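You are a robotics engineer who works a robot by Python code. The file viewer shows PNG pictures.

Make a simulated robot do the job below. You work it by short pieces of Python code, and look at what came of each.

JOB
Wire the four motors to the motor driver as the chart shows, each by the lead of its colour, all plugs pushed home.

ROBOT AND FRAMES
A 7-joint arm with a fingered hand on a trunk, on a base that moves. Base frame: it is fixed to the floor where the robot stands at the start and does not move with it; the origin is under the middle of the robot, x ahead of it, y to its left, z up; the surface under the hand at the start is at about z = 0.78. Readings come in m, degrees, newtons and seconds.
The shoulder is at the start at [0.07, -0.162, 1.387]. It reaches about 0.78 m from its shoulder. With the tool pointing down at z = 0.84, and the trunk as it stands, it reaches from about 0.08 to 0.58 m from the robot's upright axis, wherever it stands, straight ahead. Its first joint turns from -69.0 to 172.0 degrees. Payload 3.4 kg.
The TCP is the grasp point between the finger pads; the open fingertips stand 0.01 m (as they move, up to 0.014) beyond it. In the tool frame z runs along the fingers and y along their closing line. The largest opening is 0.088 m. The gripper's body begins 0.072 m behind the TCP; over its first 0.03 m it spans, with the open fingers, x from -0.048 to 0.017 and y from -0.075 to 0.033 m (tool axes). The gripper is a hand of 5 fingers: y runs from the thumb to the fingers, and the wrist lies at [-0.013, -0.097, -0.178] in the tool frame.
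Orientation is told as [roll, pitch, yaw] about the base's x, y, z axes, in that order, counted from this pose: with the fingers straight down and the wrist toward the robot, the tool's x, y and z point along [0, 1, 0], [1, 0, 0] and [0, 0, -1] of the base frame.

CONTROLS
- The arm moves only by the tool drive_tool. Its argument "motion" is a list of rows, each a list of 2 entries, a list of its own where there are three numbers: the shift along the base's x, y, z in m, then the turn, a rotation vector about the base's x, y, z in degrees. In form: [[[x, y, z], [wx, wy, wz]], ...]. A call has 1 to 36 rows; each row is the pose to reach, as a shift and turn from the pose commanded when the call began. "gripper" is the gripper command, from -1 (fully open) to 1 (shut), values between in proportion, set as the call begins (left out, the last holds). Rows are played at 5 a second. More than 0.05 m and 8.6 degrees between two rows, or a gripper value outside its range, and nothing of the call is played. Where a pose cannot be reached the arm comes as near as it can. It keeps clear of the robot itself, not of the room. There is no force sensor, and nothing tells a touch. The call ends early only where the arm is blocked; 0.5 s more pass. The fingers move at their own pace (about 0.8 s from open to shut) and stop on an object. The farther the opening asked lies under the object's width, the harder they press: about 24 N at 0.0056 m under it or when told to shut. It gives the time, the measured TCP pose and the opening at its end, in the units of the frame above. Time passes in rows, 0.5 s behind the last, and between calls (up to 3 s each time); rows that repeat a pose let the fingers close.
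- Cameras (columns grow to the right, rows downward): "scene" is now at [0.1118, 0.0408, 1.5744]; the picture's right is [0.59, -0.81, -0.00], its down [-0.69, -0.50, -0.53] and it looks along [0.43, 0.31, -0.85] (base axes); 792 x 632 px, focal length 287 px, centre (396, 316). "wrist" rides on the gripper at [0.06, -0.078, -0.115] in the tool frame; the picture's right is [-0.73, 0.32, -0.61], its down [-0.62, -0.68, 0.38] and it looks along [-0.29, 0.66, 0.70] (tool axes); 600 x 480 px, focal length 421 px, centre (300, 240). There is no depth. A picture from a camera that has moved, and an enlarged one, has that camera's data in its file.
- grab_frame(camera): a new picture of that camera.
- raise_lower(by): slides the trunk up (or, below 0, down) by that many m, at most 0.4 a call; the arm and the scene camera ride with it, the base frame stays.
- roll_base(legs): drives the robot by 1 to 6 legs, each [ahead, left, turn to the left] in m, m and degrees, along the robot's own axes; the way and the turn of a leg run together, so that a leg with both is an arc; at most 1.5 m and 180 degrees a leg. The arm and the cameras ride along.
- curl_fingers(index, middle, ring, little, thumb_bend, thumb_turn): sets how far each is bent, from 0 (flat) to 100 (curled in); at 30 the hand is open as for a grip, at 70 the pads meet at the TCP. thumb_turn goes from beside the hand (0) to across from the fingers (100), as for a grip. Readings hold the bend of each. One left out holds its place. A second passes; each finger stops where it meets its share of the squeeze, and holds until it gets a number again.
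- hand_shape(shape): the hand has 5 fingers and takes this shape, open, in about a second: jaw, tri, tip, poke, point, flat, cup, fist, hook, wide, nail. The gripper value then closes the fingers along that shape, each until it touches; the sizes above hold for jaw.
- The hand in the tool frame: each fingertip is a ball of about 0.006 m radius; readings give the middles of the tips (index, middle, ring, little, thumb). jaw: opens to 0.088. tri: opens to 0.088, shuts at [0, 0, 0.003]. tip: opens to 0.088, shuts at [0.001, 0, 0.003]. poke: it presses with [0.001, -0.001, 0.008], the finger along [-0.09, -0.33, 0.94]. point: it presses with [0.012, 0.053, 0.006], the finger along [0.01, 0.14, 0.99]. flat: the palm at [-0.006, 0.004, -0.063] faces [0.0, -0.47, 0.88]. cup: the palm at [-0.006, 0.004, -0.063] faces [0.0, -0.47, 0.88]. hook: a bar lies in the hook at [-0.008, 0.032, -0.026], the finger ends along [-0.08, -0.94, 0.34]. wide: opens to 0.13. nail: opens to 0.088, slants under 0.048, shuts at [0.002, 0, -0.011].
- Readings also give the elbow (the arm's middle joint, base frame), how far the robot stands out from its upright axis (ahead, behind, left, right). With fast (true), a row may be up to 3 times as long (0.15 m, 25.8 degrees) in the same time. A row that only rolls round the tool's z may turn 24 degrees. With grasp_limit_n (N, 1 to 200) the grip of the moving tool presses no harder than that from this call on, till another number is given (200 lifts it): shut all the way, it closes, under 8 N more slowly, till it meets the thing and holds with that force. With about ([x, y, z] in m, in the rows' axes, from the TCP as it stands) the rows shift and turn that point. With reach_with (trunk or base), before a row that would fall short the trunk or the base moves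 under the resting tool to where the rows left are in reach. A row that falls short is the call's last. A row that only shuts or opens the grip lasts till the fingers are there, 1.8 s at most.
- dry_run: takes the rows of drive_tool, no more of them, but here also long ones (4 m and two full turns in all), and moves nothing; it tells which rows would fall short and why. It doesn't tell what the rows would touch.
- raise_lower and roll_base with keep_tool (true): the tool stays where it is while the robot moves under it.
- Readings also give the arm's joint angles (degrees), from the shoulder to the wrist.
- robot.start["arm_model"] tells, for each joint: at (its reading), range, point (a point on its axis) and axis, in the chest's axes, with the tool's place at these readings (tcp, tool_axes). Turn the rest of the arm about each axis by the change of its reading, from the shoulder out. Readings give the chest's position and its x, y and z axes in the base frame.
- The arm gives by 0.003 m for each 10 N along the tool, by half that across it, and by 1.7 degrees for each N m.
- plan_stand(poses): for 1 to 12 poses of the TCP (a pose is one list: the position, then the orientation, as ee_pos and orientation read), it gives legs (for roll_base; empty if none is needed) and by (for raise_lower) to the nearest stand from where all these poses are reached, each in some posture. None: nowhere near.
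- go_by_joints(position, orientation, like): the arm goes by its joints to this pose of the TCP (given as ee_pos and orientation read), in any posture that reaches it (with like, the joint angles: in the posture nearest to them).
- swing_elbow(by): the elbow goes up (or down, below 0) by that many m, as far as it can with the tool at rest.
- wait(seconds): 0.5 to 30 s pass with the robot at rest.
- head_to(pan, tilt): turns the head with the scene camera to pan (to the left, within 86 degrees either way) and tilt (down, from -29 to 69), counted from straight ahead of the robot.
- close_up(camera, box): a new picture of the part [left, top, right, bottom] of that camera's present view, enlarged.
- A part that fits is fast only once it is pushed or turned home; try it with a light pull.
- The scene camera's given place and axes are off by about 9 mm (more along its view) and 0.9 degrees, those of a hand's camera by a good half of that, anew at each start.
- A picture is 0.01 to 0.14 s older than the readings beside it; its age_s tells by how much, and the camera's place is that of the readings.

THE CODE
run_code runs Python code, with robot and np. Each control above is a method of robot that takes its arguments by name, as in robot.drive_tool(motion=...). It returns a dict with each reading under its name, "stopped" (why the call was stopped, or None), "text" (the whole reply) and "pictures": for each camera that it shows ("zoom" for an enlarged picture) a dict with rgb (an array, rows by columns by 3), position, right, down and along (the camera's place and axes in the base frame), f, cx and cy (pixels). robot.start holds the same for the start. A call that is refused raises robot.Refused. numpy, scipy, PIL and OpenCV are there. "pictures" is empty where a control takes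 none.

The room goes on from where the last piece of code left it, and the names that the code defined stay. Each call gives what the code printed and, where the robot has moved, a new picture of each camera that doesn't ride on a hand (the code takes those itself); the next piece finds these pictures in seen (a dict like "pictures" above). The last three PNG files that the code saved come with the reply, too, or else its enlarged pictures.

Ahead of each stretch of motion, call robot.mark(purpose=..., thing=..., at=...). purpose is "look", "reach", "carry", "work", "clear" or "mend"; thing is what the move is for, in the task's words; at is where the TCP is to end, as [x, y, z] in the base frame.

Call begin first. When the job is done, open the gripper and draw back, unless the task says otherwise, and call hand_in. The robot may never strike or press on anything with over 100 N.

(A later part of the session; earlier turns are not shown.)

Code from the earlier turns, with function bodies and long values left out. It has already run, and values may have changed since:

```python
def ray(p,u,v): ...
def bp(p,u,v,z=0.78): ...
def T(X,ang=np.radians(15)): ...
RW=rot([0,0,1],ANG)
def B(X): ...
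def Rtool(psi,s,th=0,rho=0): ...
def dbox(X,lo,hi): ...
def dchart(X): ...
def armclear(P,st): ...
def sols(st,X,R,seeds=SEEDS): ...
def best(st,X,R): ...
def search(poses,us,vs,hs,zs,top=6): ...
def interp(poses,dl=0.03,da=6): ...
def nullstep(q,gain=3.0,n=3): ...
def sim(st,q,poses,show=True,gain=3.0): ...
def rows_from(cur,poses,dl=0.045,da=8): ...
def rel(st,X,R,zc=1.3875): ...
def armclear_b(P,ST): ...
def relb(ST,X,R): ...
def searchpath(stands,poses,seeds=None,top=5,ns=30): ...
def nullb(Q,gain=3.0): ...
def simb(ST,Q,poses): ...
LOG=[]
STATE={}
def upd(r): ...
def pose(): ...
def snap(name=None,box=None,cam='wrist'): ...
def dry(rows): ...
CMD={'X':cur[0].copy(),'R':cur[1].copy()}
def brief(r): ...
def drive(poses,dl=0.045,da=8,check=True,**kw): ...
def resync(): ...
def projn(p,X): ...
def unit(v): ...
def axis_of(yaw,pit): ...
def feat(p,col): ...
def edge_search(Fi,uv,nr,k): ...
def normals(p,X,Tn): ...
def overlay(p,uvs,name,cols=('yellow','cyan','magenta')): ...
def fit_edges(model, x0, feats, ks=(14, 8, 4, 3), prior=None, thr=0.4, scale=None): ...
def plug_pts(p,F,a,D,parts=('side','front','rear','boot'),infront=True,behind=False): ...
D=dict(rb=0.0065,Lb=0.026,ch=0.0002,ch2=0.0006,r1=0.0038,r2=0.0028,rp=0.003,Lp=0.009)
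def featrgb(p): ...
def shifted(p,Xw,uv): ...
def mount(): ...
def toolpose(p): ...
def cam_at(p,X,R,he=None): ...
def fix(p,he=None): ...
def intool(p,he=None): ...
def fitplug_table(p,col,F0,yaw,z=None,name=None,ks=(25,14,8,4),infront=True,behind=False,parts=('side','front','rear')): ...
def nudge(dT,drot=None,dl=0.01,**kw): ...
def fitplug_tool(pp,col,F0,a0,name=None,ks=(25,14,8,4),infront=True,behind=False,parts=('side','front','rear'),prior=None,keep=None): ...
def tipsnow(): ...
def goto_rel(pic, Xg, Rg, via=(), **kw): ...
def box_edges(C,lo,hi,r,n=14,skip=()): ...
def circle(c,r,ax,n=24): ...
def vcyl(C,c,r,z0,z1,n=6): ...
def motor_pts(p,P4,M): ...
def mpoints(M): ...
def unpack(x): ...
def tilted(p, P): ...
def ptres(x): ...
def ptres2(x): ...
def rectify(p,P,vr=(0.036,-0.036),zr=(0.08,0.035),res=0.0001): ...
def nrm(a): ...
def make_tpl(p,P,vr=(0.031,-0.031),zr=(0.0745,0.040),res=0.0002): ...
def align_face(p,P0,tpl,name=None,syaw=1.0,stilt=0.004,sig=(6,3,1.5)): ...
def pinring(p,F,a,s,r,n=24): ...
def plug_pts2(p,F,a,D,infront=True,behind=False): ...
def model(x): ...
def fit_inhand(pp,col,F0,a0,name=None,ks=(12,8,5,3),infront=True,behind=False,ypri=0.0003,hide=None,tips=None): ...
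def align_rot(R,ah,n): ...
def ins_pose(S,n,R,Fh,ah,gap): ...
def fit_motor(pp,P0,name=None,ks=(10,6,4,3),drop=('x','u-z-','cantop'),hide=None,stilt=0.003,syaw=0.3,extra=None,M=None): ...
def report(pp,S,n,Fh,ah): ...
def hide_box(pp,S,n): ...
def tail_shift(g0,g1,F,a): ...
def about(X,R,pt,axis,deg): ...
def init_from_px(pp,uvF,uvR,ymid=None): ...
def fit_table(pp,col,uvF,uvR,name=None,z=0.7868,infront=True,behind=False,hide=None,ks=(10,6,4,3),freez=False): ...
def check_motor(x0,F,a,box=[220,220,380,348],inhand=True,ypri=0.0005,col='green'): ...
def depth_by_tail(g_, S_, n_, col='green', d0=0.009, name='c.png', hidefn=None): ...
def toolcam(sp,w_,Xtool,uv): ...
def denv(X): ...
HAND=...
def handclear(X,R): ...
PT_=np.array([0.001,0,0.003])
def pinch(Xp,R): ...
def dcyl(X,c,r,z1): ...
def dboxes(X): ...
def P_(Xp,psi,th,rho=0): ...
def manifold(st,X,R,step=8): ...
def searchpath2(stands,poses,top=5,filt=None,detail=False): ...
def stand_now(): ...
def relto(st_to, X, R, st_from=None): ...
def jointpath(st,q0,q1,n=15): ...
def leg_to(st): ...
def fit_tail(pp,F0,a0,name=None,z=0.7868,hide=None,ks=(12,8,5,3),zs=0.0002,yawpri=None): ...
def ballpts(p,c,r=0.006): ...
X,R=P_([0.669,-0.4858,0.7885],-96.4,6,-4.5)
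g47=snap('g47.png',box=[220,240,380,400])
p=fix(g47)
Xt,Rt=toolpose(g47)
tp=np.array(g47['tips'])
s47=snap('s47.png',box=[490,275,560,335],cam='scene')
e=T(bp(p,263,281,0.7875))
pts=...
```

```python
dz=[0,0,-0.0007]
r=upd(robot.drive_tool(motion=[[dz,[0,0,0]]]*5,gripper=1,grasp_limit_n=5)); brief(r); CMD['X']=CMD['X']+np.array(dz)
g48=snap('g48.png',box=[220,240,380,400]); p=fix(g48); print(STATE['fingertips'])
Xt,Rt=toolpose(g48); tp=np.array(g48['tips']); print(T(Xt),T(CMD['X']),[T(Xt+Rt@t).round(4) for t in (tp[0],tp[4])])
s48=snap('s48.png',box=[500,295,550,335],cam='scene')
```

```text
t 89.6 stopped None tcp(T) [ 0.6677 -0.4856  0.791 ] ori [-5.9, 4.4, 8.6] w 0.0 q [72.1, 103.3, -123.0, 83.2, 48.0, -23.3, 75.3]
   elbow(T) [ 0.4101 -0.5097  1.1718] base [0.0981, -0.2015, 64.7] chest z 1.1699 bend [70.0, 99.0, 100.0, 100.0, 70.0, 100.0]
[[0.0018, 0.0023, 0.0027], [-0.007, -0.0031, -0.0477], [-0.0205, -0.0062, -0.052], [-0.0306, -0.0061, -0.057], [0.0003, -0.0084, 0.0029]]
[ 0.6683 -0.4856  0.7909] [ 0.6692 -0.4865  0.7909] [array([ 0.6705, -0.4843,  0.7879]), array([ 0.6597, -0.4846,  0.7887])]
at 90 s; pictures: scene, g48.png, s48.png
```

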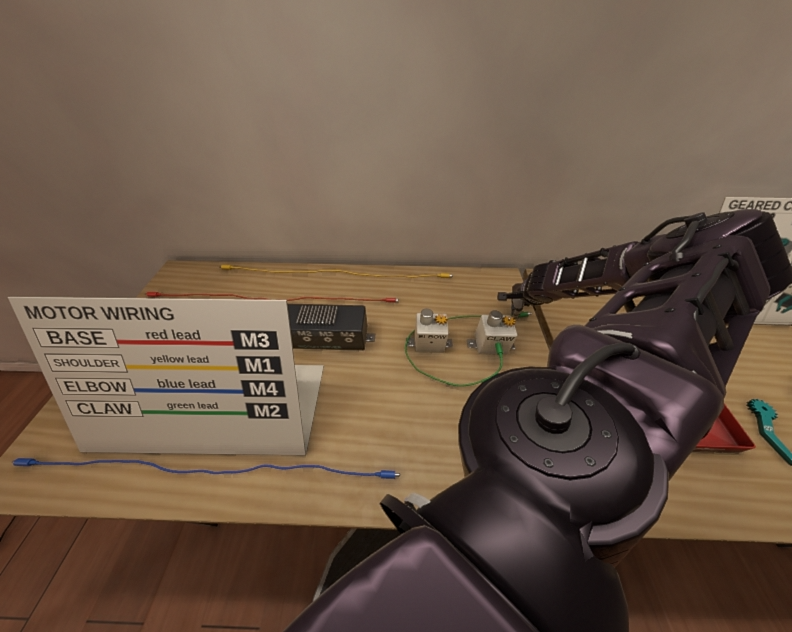

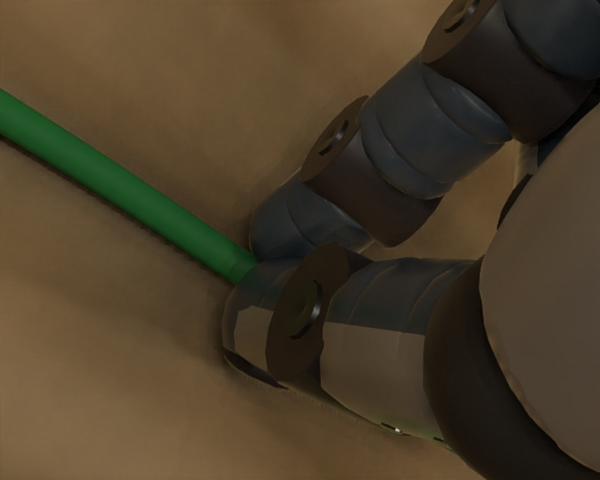

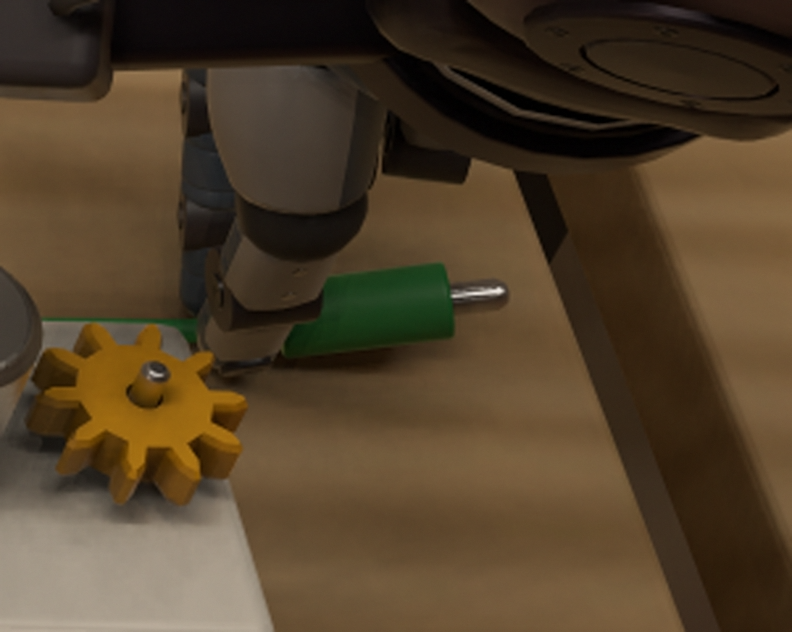

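```python
for i,pp in enumerate(LOG):
    tp_=np.array(pp['tips']); print(i,pp['cam'],T(pp['tcp']).round(4),tp_[0],tp_[4],round(np.linalg.norm(tp_[0]-tp_[4])*1000,1)) if i>len(LOG)-60 and pp['cam']=='wrist' else None
```

```text
66 wrist [ 0.5248 -0.4088  0.8189] [ 0.0024  0.0079 -0.0101] [ 0.002  -0.0133 -0.011 ] 21.2
67 wrist [ 0.5248 -0.4088  0.8189] [ 0.0024  0.0079 -0.0101] [ 0.002  -0.0133 -0.011 ] 21.2
68 wrist [ 0.5244 -0.4068  0.8162] [ 0.003   0.0078 -0.0111] [ 0.0029 -0.0125 -0.0111] 20.3
69 wrist [ 0.5244 -0.4068  0.8162] [ 0.003   0.0078 -0.0111] [ 0.0029 -0.0125 -0.0111] 20.3
70 wrist [ 0.5308 -0.4086  0.8169] [ 0.003   0.0078 -0.0111] [ 0.0027 -0.0131 -0.0115] 20.9
71 wrist [ 0.5308 -0.4086  0.8169] [ 0.003   0.0078 -0.0111] [ 0.0027 -0.0131 -0.0115] 20.9
73 wrist [ 0.4955 -0.4059  0.7812] [ 0.0029  0.0077 -0.0104] [ 0.0027 -0.0131 -0.0115] 20.8
74 wrist [ 0.4955 -0.4059  0.7812] [ 0.0029  0.0077 -0.0104] [ 0.0027 -0.0131 -0.0115] 20.8
75 wrist [ 0.4961 -0.4064  0.7802] [ 0.0023  0.0162 -0.0097] [ 0.0005 -0.0192 -0.011 ] 35.5
76 wrist [ 0.4961 -0.4064  0.7802] [ 0.0023  0.0162 -0.0097] [ 0.0005 -0.0192 -0.011 ] 35.5
77 wrist [ 0.4961 -0.4064  0.7802] [ 0.0023  0.0162 -0.0097] [ 0.0005 -0.0192 -0.011 ] 35.5
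78 wrist [ 0.4743 -0.399   0.7796] [ 0.0013  0.0176 -0.0103] [ 0.0005 -0.0192 -0.011 ] 36.8
79 wrist [ 0.4743 -0.399   0.7796] [ 0.0013  0.0176 -0.0103] [ 0.0005 -0.0192 -0.011 ] 36.8
80 wrist [ 0.4743 -0.399   0.7796] [ 0.0013  0.0176 -0.0103] [ 0.0005 -0.0192 -0.011 ] 36.8
81 wrist [ 0.4747 -0.3997  0.7755] [ 0.0034  0.0014 -0.011 ] [ 0.0012 -0.0115 -0.0112] 13.1
82 wrist [ 0.4766 -0.4099  0.8159] [ 0.0034  0.0014 -0.011 ] [ 0.0012 -0.0115 -0.0112] 13.1
83 wrist [ 0.4766 -0.4099  0.8159] [ 0.0034  0.0014 -0.011 ] [ 0.0012 -0.0115 -0.0112] 13.1
84 wrist [ 0.4766 -0.4099  0.8159] [ 0.0034  0.0014 -0.011 ] [ 0.0012 -0.0115 -0.0112] 13.1
85 wrist [ 0.4766 -0.4099  0.8159] [ 0.0034  0.0014 -0.011 ] [ 0.0012 -0.0115 -0.0112] 13.1
86 wrist [ 0.4992 -0.4128  0.8174] [ 0.0034  0.0014 -0.011 ] [ 0.0012 -0.0115 -0.0112] 13.1
87 wrist [ 0.4992 -0.4128  0.8174] [ 0.0034  0.0014 -0.011 ] [ 0.0012 -0.0115 -0.0112] 13.1
88 wrist [ 0.5052 -0.4139  0.816 ] [ 0.0034  0.0014 -0.011 ] [ 0.0013 -0.0117 -0.0111] 13.3
89 wrist [ 0.5052 -0.4139  0.816 ] [ 0.0034  0.0014 -0.011 ] [ 0.0013 -0.0117 -0.0111] 13.3
90 wrist [ 0.5078 -0.4114  0.816 ] [ 0.0033  0.0028 -0.0108] [ 0.0013 -0.0117 -0.0111] 14.6
91 wrist [ 0.5078 -0.4114  0.816 ] [ 0.0033  0.0028 -0.0108] [ 0.0013 -0.0117 -0.0111] 14.6
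92 wrist [ 0.5121 -0.4124  0.8159] [ 0.0033  0.0028 -0.0108] [ 0.0013 -0.0117 -0.0111] 14.6
93 wrist [ 0.5121 -0.4124  0.8159] [ 0.0033  0.0028 -0.0108] [ 0.0013 -0.0117 -0.0111] 14.6
95 wrist [ 0.5139 -0.4125  0.8157] [ 0.0033  0.0028 -0.0108] [-0.0002 -0.012  -0.0113] 15.2
96 wrist [ 0.5139 -0.4125  0.8157] [ 0.0033  0.0028 -0.0108] [-0.0002 -0.012  -0.0113] 15.2
97 wrist [ 0.4633 -0.3866  0.8845] [ 0.002   0.0183 -0.0103] [ 0.0012 -0.0192 -0.011 ] 37.5
99 wrist [ 0.4633 -0.3866  0.8845] [ 0.002   0.0183 -0.0103] [ 0.0012 -0.0192 -0.011 ] 37.5
100 wrist [ 0.4633 -0.3866  0.8845] [ 0.002   0.0183 -0.0103] [ 0.0012 -0.0192 -0.011 ] 37.5
102 wrist [ 0.6596 -0.4916  0.9882] [-0.0006  0.0488  0.0014] [-0.0005 -0.05    0.0004] 98.8
104 wrist [ 0.6596 -0.4916  0.9882] [-0.0006  0.0488  0.0014] [-0.0005 -0.05    0.0004] 98.8
105 wrist [ 0.6596 -0.4916  0.9882] [-0.0006  0.0488  0.0014] [-0.0005 -0.05    0.0004] 98.8
107 wrist [ 0.6612 -0.4919  0.8734] [-0.0006  0.0488  0.0014] [-0.0005 -0.05    0.0004] 98.8
108 wrist [ 0.6612 -0.4919  0.8734] [-0.0006  0.0488  0.0014] [-0.0005 -0.05    0.0004] 98.8
111 wrist [ 0.6612 -0.4919  0.8734] [-0.0006  0.0488  0.0014] [-0.0005 -0.05    0.0004] 98.8
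113 wrist [ 0.6632 -0.4864  0.8126] [0.0003 0.0153 0.0035] [-0.0002 -0.0193  0.0033] 34.6
114 wrist [ 0.6632 -0.4864  0.8126] [0.0003 0.0153 0.0035] [-0.0002 -0.0193  0.0033] 34.6
115 wrist [ 0.6661 -0.4862  0.7917] [0.0006 0.0077 0.0015] [ 0.0002 -0.0104  0.0016] 18.1
117 wrist [ 0.6661 -0.4862  0.7917] [0.0006 0.0077 0.0015] [ 0.0002 -0.0104  0.0016] 18.1
118 wrist [ 0.6651 -0.4858  0.7929] [0.0002 0.0123 0.0028] [-0.0002 -0.0132  0.002 ] 25.5
120 wrist [ 0.663  -0.4859  0.793 ] [0.0003 0.0146 0.004 ] [-0.0002 -0.0132  0.002 ] 27.9
121 wrist [ 0.6701 -0.4872  0.7916] [-0.0001  0.0121  0.0034] [-0.0002 -0.0132  0.002 ] 25.3
123 wrist [ 0.6677 -0.4856  0.791 ] [0.0018 0.0023 0.0027] [ 0.0003 -0.0084  0.0029] 10.8
at 90 s; pictures: none, as the robot has not moved
```

```python
robot.mark(purpose='carry',thing='green lead, right plug',at=[float(x) for x in B([0.5157,0.0252,0.828])])
r=nudge([0,0,0.009],dl=0.0045)
g49=snap('g49.png',box=[220,240,380,400]); print(STATE['fingertips'])
s49=snap('s49.png',box=[500,290,550,330],cam='scene')
```

```text
t 90.7 stopped None tcp(T) [ 0.6675 -0.4884  0.7982] ori [-5.9, 4.6, 8.6] w 0.0 q [71.1, 104.6, -120.6, 84.4, 49.7, -24.4, 72.7]
   elbow(T) [ 0.4089 -0.5141  1.1717] base [0.0981, -0.2015, 64.7] chest z 1.1699 bend [71.0, 98.0, 100.0, 100.0, 70.0, 100.0]
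[[0.0017, 0.0006, 0.002], [-0.0075, -0.0022, -0.0459], [-0.0211, -0.0038, -0.0519], [-0.0307, -0.0053, -0.0575], [-0.0005, -0.004, 0.0013]]
at 91 s; pictures: scene, g49.png, s49.png
```

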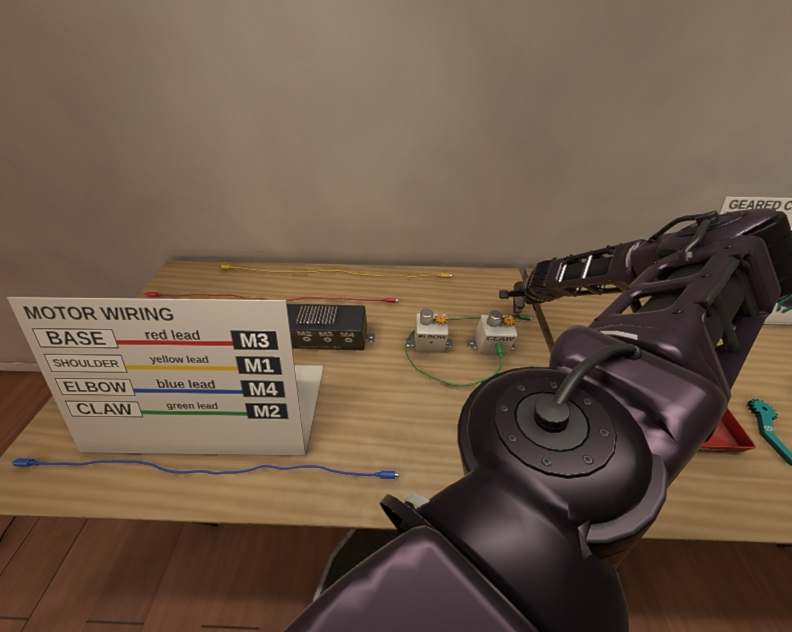

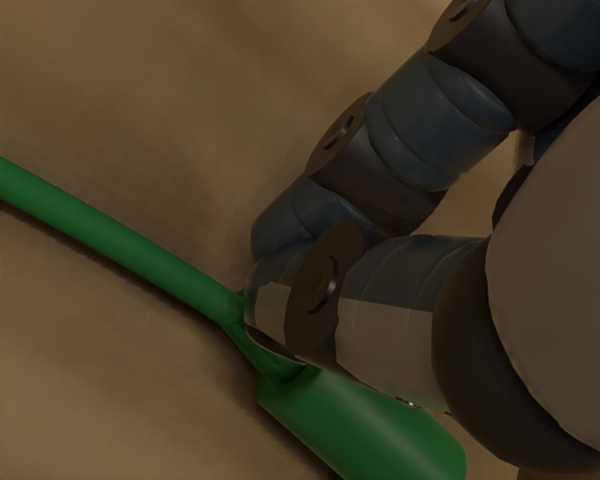

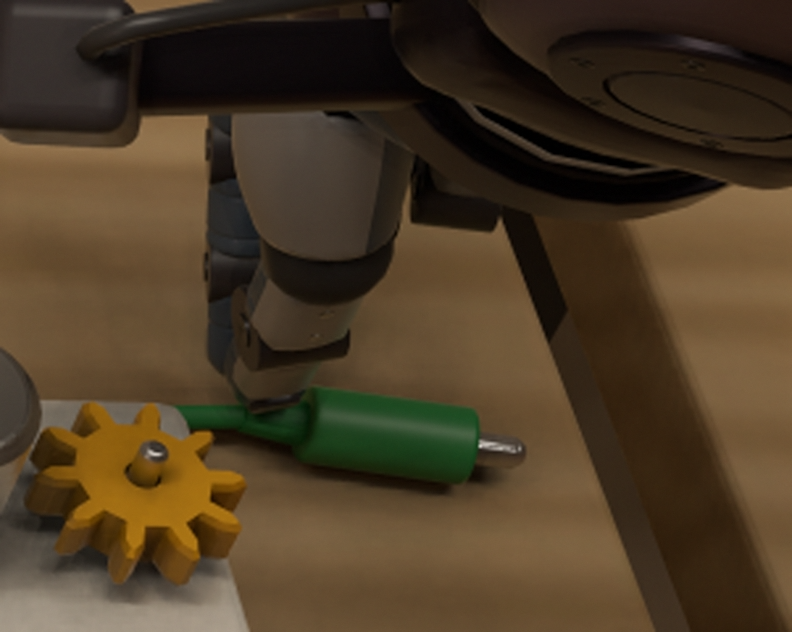

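```python
g49b=snap('g49b.png',box=[230,290,420,442]); p=fix(g49b)
w49=snap('w49.png')
```

```text
at 91 s; pictures: g49b.png, w49.png
```

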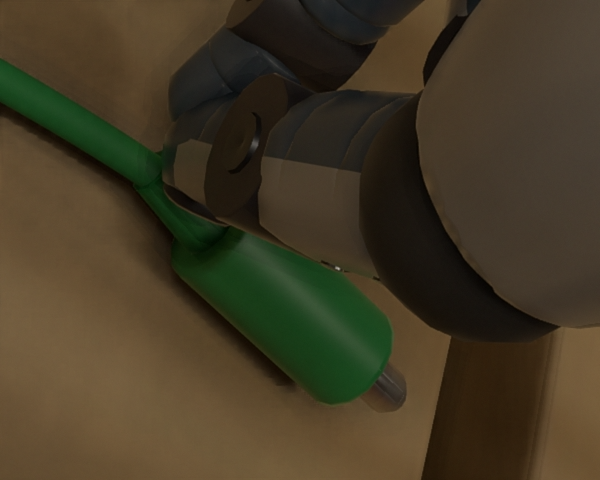

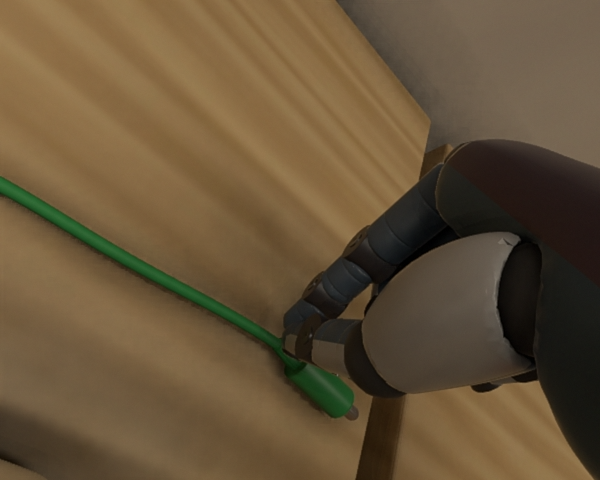

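```python
F0=bp(p,355,365,0.7875); a0=unit(F0-bp(p,205,240,0.7875))
print(T(F0),np.degrees(np.arctan2(a0[1],a0[0]))-15)
def hid(lab,uv): return (uv[:,1]<225+(uv[:,0]-220)*0.42)|np.char.startswith(lab,'boot')
F49,a49=fit_tail(g49b,F0,a0,'o49.png',z=0.7875,hide=hid,zs=0.003)
s49b=snap('s49b.png',box=[505,305,535,329],cam='scene')
```

```text
[ 0.6547 -0.5212  0.7875] -96.36168774163644
F(T) [ 0.6554 -0.5207  0.787 ] psi -99.7 med 0.7
at 91 s; pictures: o49.png, s49b.png
```

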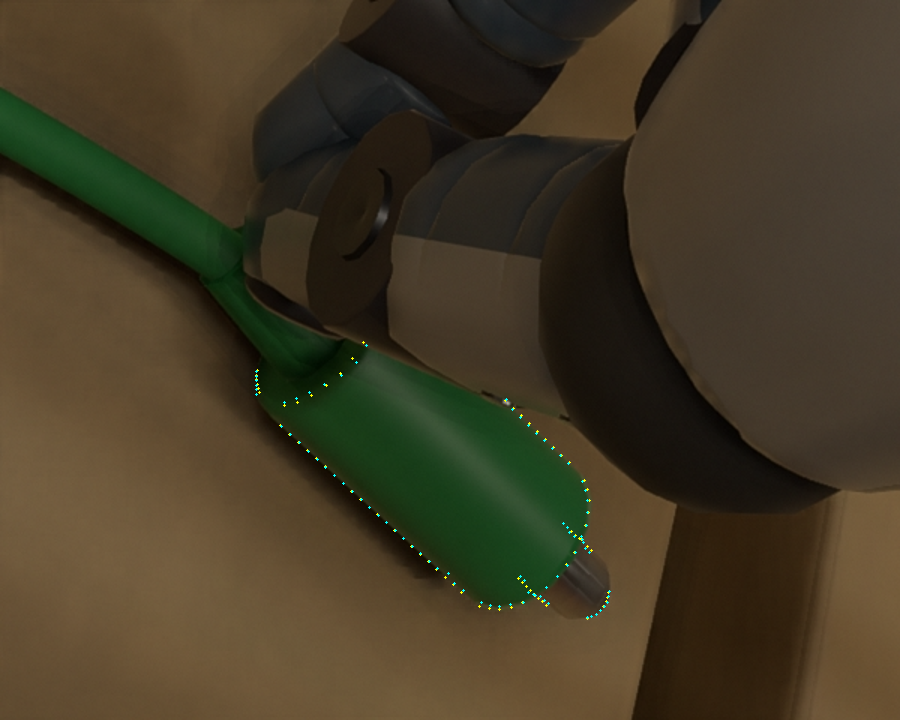

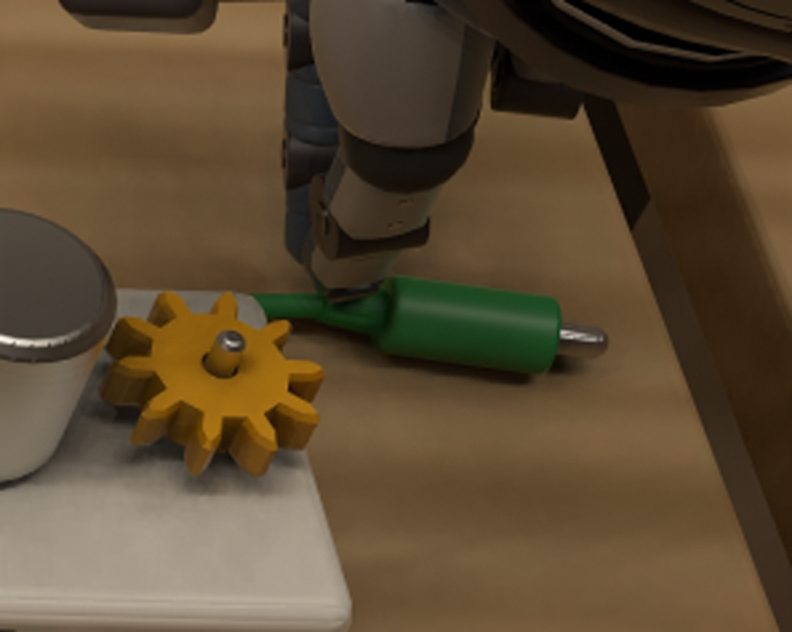

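```python
Xt7,Rt7=toolpose(g47); oc=fix(g47)['position']
print('optical centre px',projn(s47,np.array([oc]))*1.5, 'tool',Rt7.T@(oc-Xt7))
d=ray(s47,257/1.5,300/1.5) if True else None
print(d)
C0=np.array(s47['position'])
dd=d if np.ndim(d)==1 else d[1]
dd=unit(np.array(dd))
for back in (0,0.01,0.02):
    t=(oc-C0)@dd-back; c=C0+t*dd; print(back,Rt7.T@(c-Xt7),T(c))
print('view dir in tool',Rt7.T@dd)
```

```text
optical centre px [[228.7588 373.5276]] tool [ 0.0624 -0.0759 -0.1093]
(array([ 0.2037, -0.1366,  1.3682]), array([ 0.7264, -0.1449, -0.6719]))
0 [ 0.0592 -0.0696 -0.1176] [ 0.6169 -0.4096  0.9074]
0.01 [ 0.0611 -0.0771 -0.124 ] [ 0.6103 -0.4063  0.9141]
0.02 [ 0.063  -0.0846 -0.1304] [ 0.6036 -0.403   0.9208]
view dir in tool [-0.1857  0.7471  0.6382]
at 91 s; pictures: none, as the robot has not moved
```

```python
HAND['cam_old']=HAND['cam']
ez=unit(np.array([0,0.72,0.69])); ex=np.array([1.,0,0]); ey=np.cross(ez,ex); c=np.array([0.061,-0.077,-0.124])
HAND['cam']=[(c+a*0.010*ex+b*0.010*ey+e*ez,0.003) for a in (-1,0,1) for b in (-1,0,1) for e in (-0.012,0.012)]
pts=np.array([Xt7+Rt7@q_ for q_,r_ in HAND['cam']]); overlay(s47,[projn(s47,pts)+np.array([-20,40])/1.5],'o47.png')
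Xp=T(F49-0.0315*a49); print(Xp)
for th in (4,6,9):
    for rho in (1,0,-2):
        print(th,rho,handclear(*P_([Xp[0],Xp[1],0.7868],-99,th,rho)))
```

```text
[ 0.6607 -0.4896  0.787 ]
4 1 {'cam': 3, 'bar': 16, 'little': 34, 'palm': 24, 'fing': 20, 'cam_old': -4}
4 0 {'cam': 5, 'bar': 17, 'little': 33, 'palm': 25, 'fing': 21, 'cam_old': -3}
4 -2 {'cam': 10, 'bar': 21, 'little': 33, 'palm': 26, 'fing': 22, 'cam_old': 0}
6 1 {'cam': 1, 'bar': 12, 'little': 34, 'palm': 22, 'fing': 20, 'cam_old': -4}
6 0 {'cam': 4, 'bar': 14, 'little': 34, 'palm': 23, 'fing': 21, 'cam_old': -4}
6 -2 {'cam': 8, 'bar': 17, 'little': 34, 'palm': 25, 'fing': 22, 'cam_old': -3}
9 1 {'cam': 2, 'bar': 6, 'little': 35, 'palm': 18, 'fing': 20, 'cam_old': -4}
9 0 {'cam': 3, 'bar': 8, 'little': 35, 'palm': 20, 'fing': 21, 'cam_old': -4}
9 -2 {'cam': 7, 'bar': 12, 'little': 35, 'palm': 22, 'fing': 22, 'cam_old': -4}
at 91 s; pictures: o47.png
```

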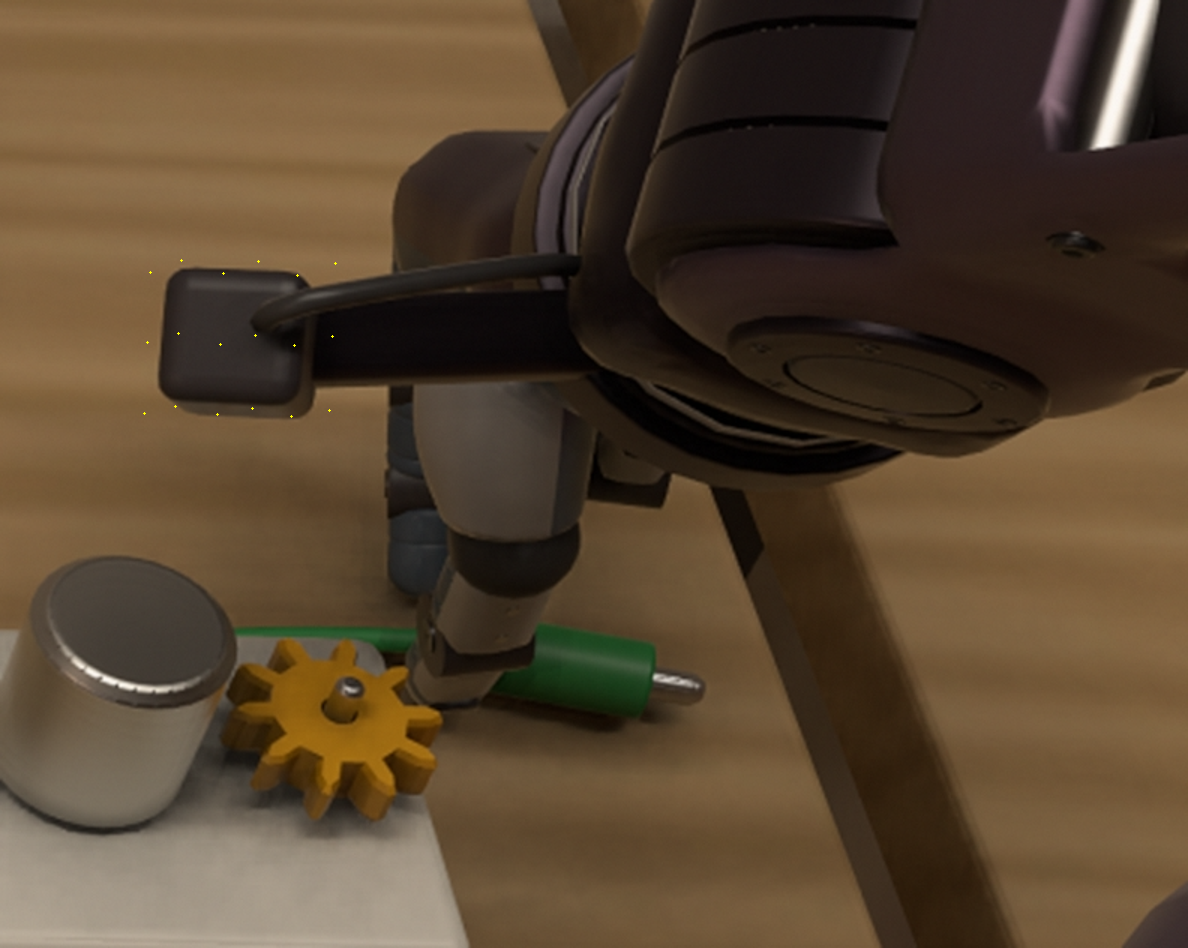

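```python
del HAND['cam_old']
X,R=P_([Xp[0]+0.0015,Xp[1]+0.0003,0.7868],-98.5,5,0); X=X+R@np.array([0.0005,0.001,0]); print(X,handclear(X,R))
Xg,Rg=B(X),RW@R
robot.mark(purpose='mend',thing='green lead, right plug',at=[float(x) for x in Xg])
r=drive([(Xg+[0.002,0,0.010],Rg),(Xg+[0,0,0.009],Rg),(Xg+[0,0,0.003],Rg),(Xg,Rg),(Xg,Rg)],dl=0.02,da=6,check=False,gripper=1-2*0.02/0.088)
g50=snap('g50.png',box=[220,240,380,400]); p=fix(g50); print(STATE['fingertips'])
Xt,Rt=toolpose(g50); tp=np.array(g50['tips']); print(T(Xt),T(CMD['X']),[T(Xt+Rt@t).round(4) for t in (tp[0],tp[4])])
s50=snap('s50.png',box=[490,280,550,330],cam='scene')
```

```text
[ 0.6632 -0.4897  0.7898] {'cam': 6, 'bar': 16, 'little': 34, 'palm': 25, 'fing': 21}
t 92.4 stopped None tcp(T) [ 0.6631 -0.4887  0.7904] ori [-5.1, 0.1, 6.6] w 0.0198 q [76.8, 107.5, -125.6, 88.6, 33.3, -26.6, 88.1]
   elbow(T) [ 0.3934 -0.5265  1.1626] base [0.0981, -0.2015, 64.7] chest z 1.16 bend [61.0, 93.0, 95.0, 96.0, 61.0, 100.0]
[[0.0004, 0.0148, 0.0025], [-0.0072, -0.0037, -0.0398], [-0.0211, -0.0063, -0.0451], [-0.0296, -0.0074, -0.0519], [-0.0004, -0.0152, 0.0021]]
[ 0.6628 -0.4894  0.7903] [ 0.6632 -0.4897  0.7898] [array([ 0.6775, -0.4914,  0.7877]), array([ 0.6477, -0.4877,  0.7882])]
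at 93 s; pictures: scene, g50.png, s50.png
```

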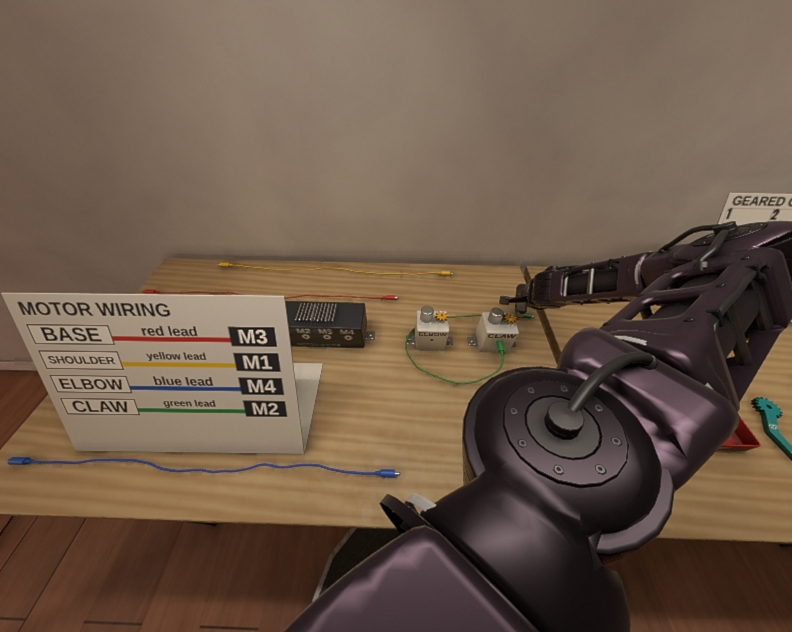

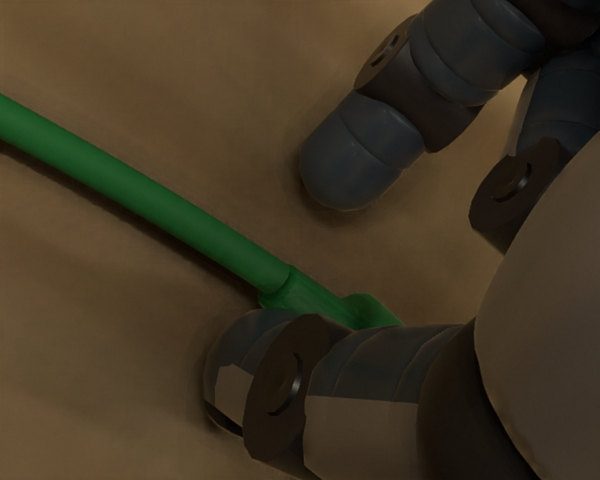

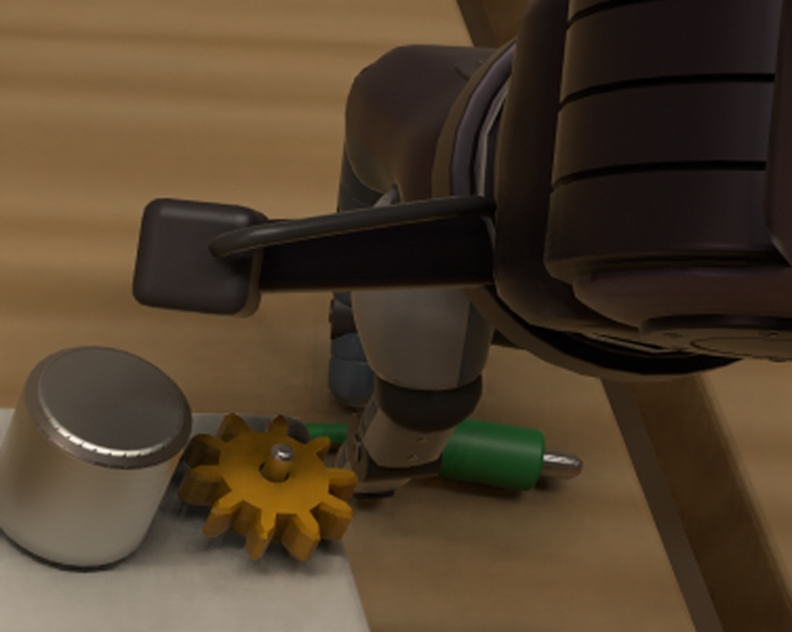

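```python
print('boot end',T(bp(p,279,287,0.7875)),'pinch',T(Xt+Rt@PT_))
dz=B([-0.001,0,-0.0016]).tolist()
r=upd(robot.drive_tool(motion=[[dz,[0,0,0]]]*5,gripper=1,grasp_limit_n=5)); brief(r); CMD['X']=CMD['X']+np.array(dz)
g51=snap('g51.png',box=[220,240,380,400]); p=fix(g51); print(STATE['fingertips'])
Xt,Rt=toolpose(g51); tp=np.array(g51['tips']); print(T(Xt),T(CMD['X']),[T(Xt+Rt@t).round(4) for t in (tp[0],tp[4])])
s51=snap('s51.png',box=[500,293,550,333],cam='scene')
```

```text
boot end [ 0.6576 -0.4855  0.7875] pinch [ 0.6629 -0.4886  0.7872]
t 94.4 stopped None tcp(T) [ 0.6633 -0.4893  0.792 ] ori [-5.0, -0.6, 6.6] w 0.0 q [77.4, 107.7, -126.0, 88.8, 32.3, -26.7, 88.9]
   elbow(T) [ 0.3971 -0.5262  1.1614] base [0.0982, -0.2015, 64.7] chest z 1.16 bend [62.0, 96.0, 98.0, 98.0, 70.0, 100.0]
[[-0.0004, 0.0089, 0.0048], [-0.0069, -0.0035, -0.0438], [-0.0209, -0.0054, -0.0503], [-0.0295, -0.0073, -0.0555], [0.0001, -0.0056, 0.0022]]
[ 0.6636 -0.4894  0.7915] [ 0.6622 -0.4897  0.7882] [array([ 0.6724, -0.4915,  0.7868]), array([ 0.6581, -0.4886,  0.7893])]
at 94 s; pictures: scene, g51.png, s51.png
```

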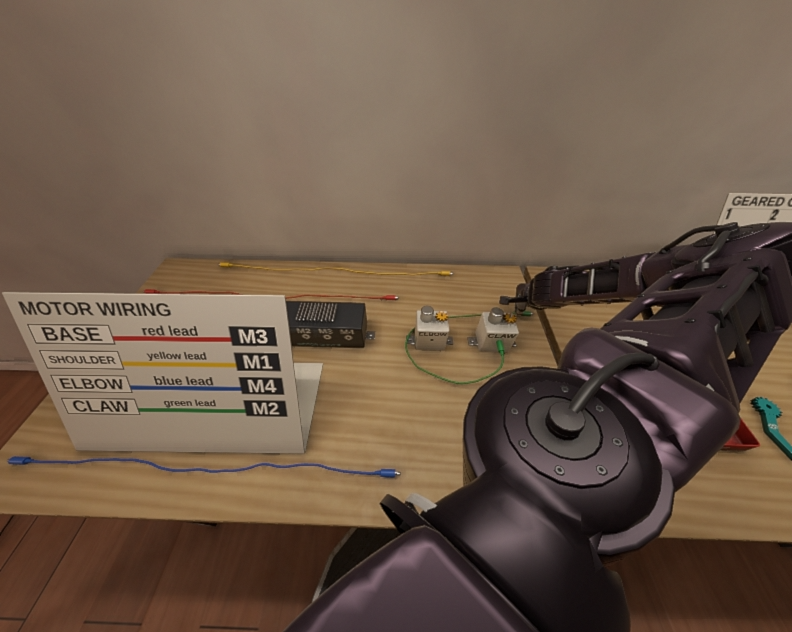

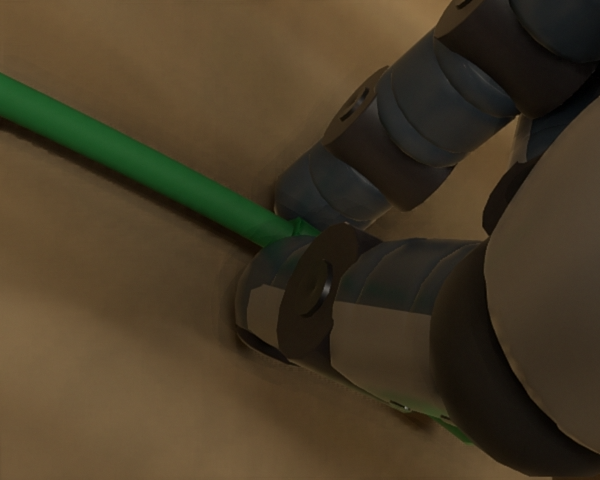

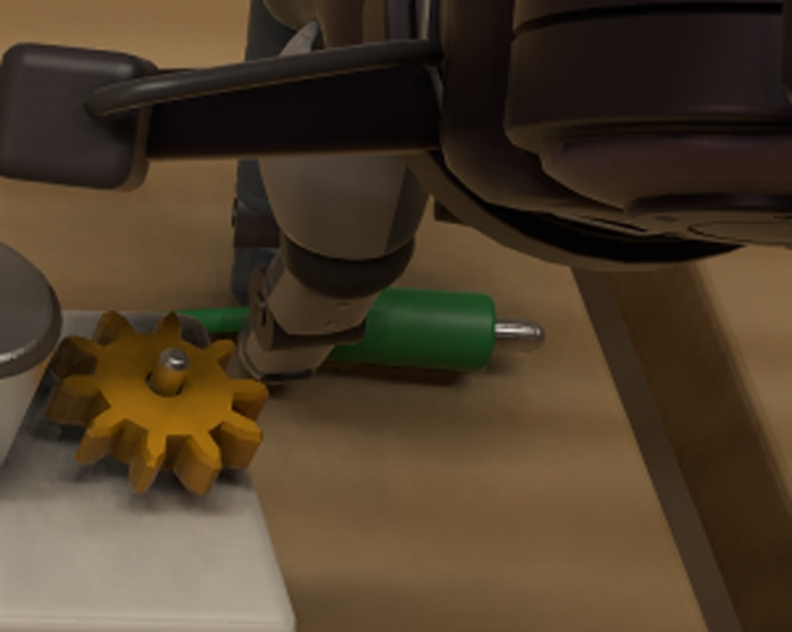

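```python
robot.mark(purpose='carry',thing='green lead, right plug',at=[float(x) for x in B([0.5157,0.0252,0.828])])
r=nudge([0.001,0,0.016],dl=0.004)
g52=snap('g52.png',box=[220,240,380,400]); print(STATE['fingertips'])
s52=snap('s52.png',box=[500,288,550,328],cam='scene')
```

```text
t 95.8 stopped None tcp(T) [ 0.6631 -0.4898  0.8029] ori [-5.1, 0.1, 6.6] w 0.0 q [74.1, 109.1, -121.1, 90.4, 36.5, -27.7, 84.3]
   elbow(T) [ 0.3876 -0.5278  1.1665] base [0.0981, -0.2015, 64.7] chest z 1.1608 bend [67.0, 97.0, 99.0, 100.0, 70.0, 100.0]
[[0.0005, 0.0066, 0.0041], [-0.0066, -0.0029, -0.045], [-0.021, -0.0048, -0.0517], [-0.0314, -0.0059, -0.0572], [-0.0003, -0.0066, 0.003]]
at 96 s; pictures: scene, g52.png, s52.png
```

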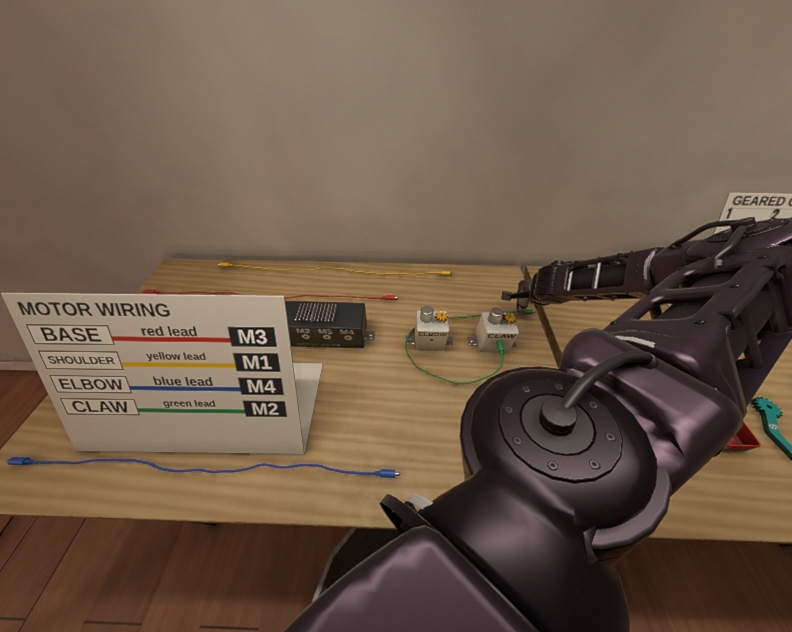

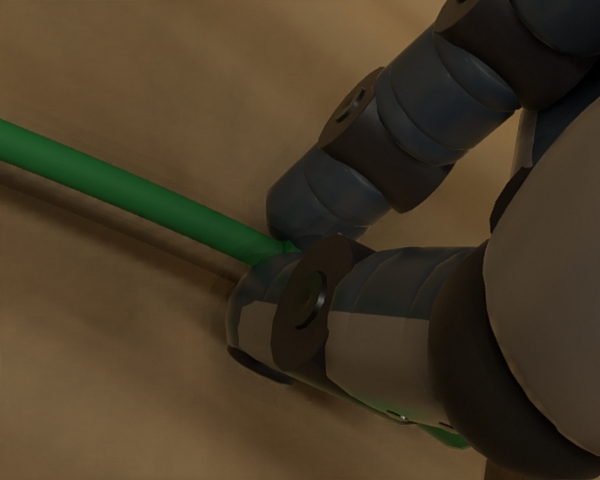

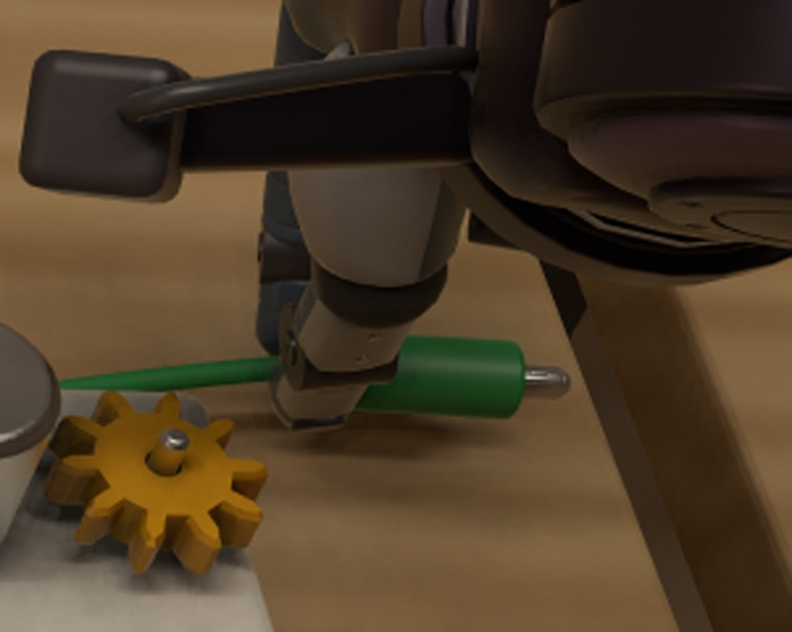

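```python
g52b=snap('g52b.png',box=[290,320,410,416])
for s_ in (s47,s49,s49b,s50,s51,s52): print(s_['position'],s_['along'],s_['f'],s_['cx'],s_['cy'])
```

```text
[ 0.2037 -0.1366  1.3682] [ 0.6129  0.187  -0.7677] 3023.9 -962.8 431.9
[ 0.2044 -0.1363  1.3681] [ 0.6124  0.187  -0.7681] 4535.8 -1642.2 410.8
[ 0.2044 -0.1363  1.3681] [ 0.6124  0.187  -0.7681] 4593.2 -1588.0 300.0
[ 0.2037 -0.1361  1.3588] [ 0.6128  0.187  -0.7678] 3628.6 -1171.4 455.0
[ 0.2026 -0.1359  1.3589] [ 0.6134  0.1868 -0.7673] 4535.8 -1642.2 363.4
[ 0.2042 -0.1364  1.3588] [ 0.6125  0.1871 -0.768 ] 4535.8 -1642.2 442.4
at 96 s; pictures: g52b.png
```

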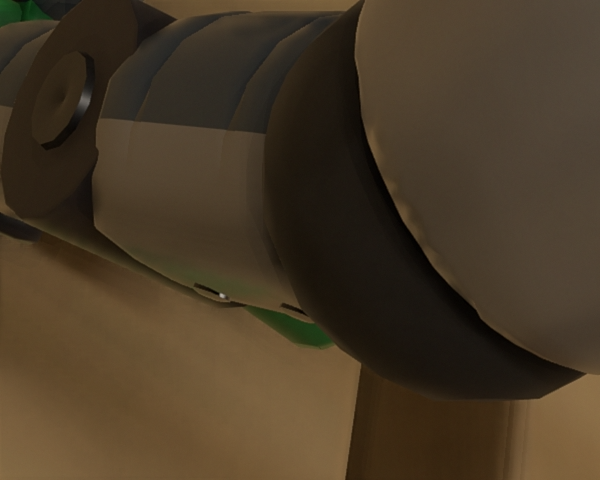

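```python
def fit_joint(views,F0,a0,mid,Xt,Rt,ks=(10,6,4,3),zs=0.002,ys=0.0004,names=None,extra=None):
    # views: list of (corrected picture, infront, behind, hide(lab,uv)); F0,a0 in the tool frame
    a0=unit(np.array(a0,float)); b1=unit(np.cross(a0,[0,0,1])); b2=np.cross(a0,b1); ax=lambda x:unit(a0+x[3]*b1+x[4]*b2)
    ms=[]
    for p,inf,beh,hide in views:
        X,Tn,lab=plug_pts2(p,Xt+Rt@F0,Rt@a0,D,inf,beh); ms.append(~hide(lab,projn(p,X)))
    def model(x):
        out=[]
        for (p,inf,beh,hide),m in zip(views,ms):
            X,Tn,lab=plug_pts2(p,Xt+Rt@x[:3],Rt@ax(x),D,inf,beh); out.append((p,X[m],Tn[m]))
        return out
    def pr(x):
        a=ax(x); c_=x[:3]+a*((mid-x[:3])@a); r_=[(c_[1]-mid[1])/ys,(c_[2]-mid[2])/zs]
        return np.array(r_+(extra(x,a) if extra else []))
    x,obs,s=fit_edges(model,[*F0,0,0],[featrgb(v[0]) for v in views],ks=ks,prior=pr,thr=0.25)
    if names:
        for (p,X,Tn),o,nm in zip(model(x),obs,names): overlay(p,[projn(p,X),o[0][o[2]]],nm)
    a=ax(x); c_=x[:3]+a*((mid-x[:3])@a)
    print('F',x[:3],'a',a,'yaw/pitch(nose up)',np.degrees([np.arctan2(a[1],abs(a[0])),np.arcsin(-a[2])]).round(1),'axis-mid',((c_-mid)*1000).round(1),'med',np.median(abs(s.fun)).round(2))
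    return x[:3],a
c49=shifted(s49,F49+0.0045*a49,(502,450))
G=bp(c49,153,452,0.875); print('gear pin',T(G))
c52=shifted(s52,G,(173,439))
Xt,Rt=toolpose(g52b); tp=np.array(g52b['tips']); mid=0.5*(tp[0]+tp[4])
a0=unit(np.array([-1,0,0.05])); F0=mid+0.033*a0
X,Tn,lab=plug_pts2(c52,Xt+Rt@F0,Rt@a0,D,False,True); overlay(c52,[projn(c52,X)],'o52a.png')
pw=fix(g52b); X,Tn,lab=plug_pts2(pw,Xt+Rt@F0,Rt@a0,D,True,True); overlay(pw,[projn(pw,X)],'o52b.png')
X,Tn,lab=plug_pts2(c49,F49,a49,D,False,True); overlay(c49,[projn(c49,X)],'o52c.png')
```

```text
gear pin [ 0.5782 -0.4243  0.875 ]
at 96 s; pictures: o52a.png, o52b.png, o52c.png
```

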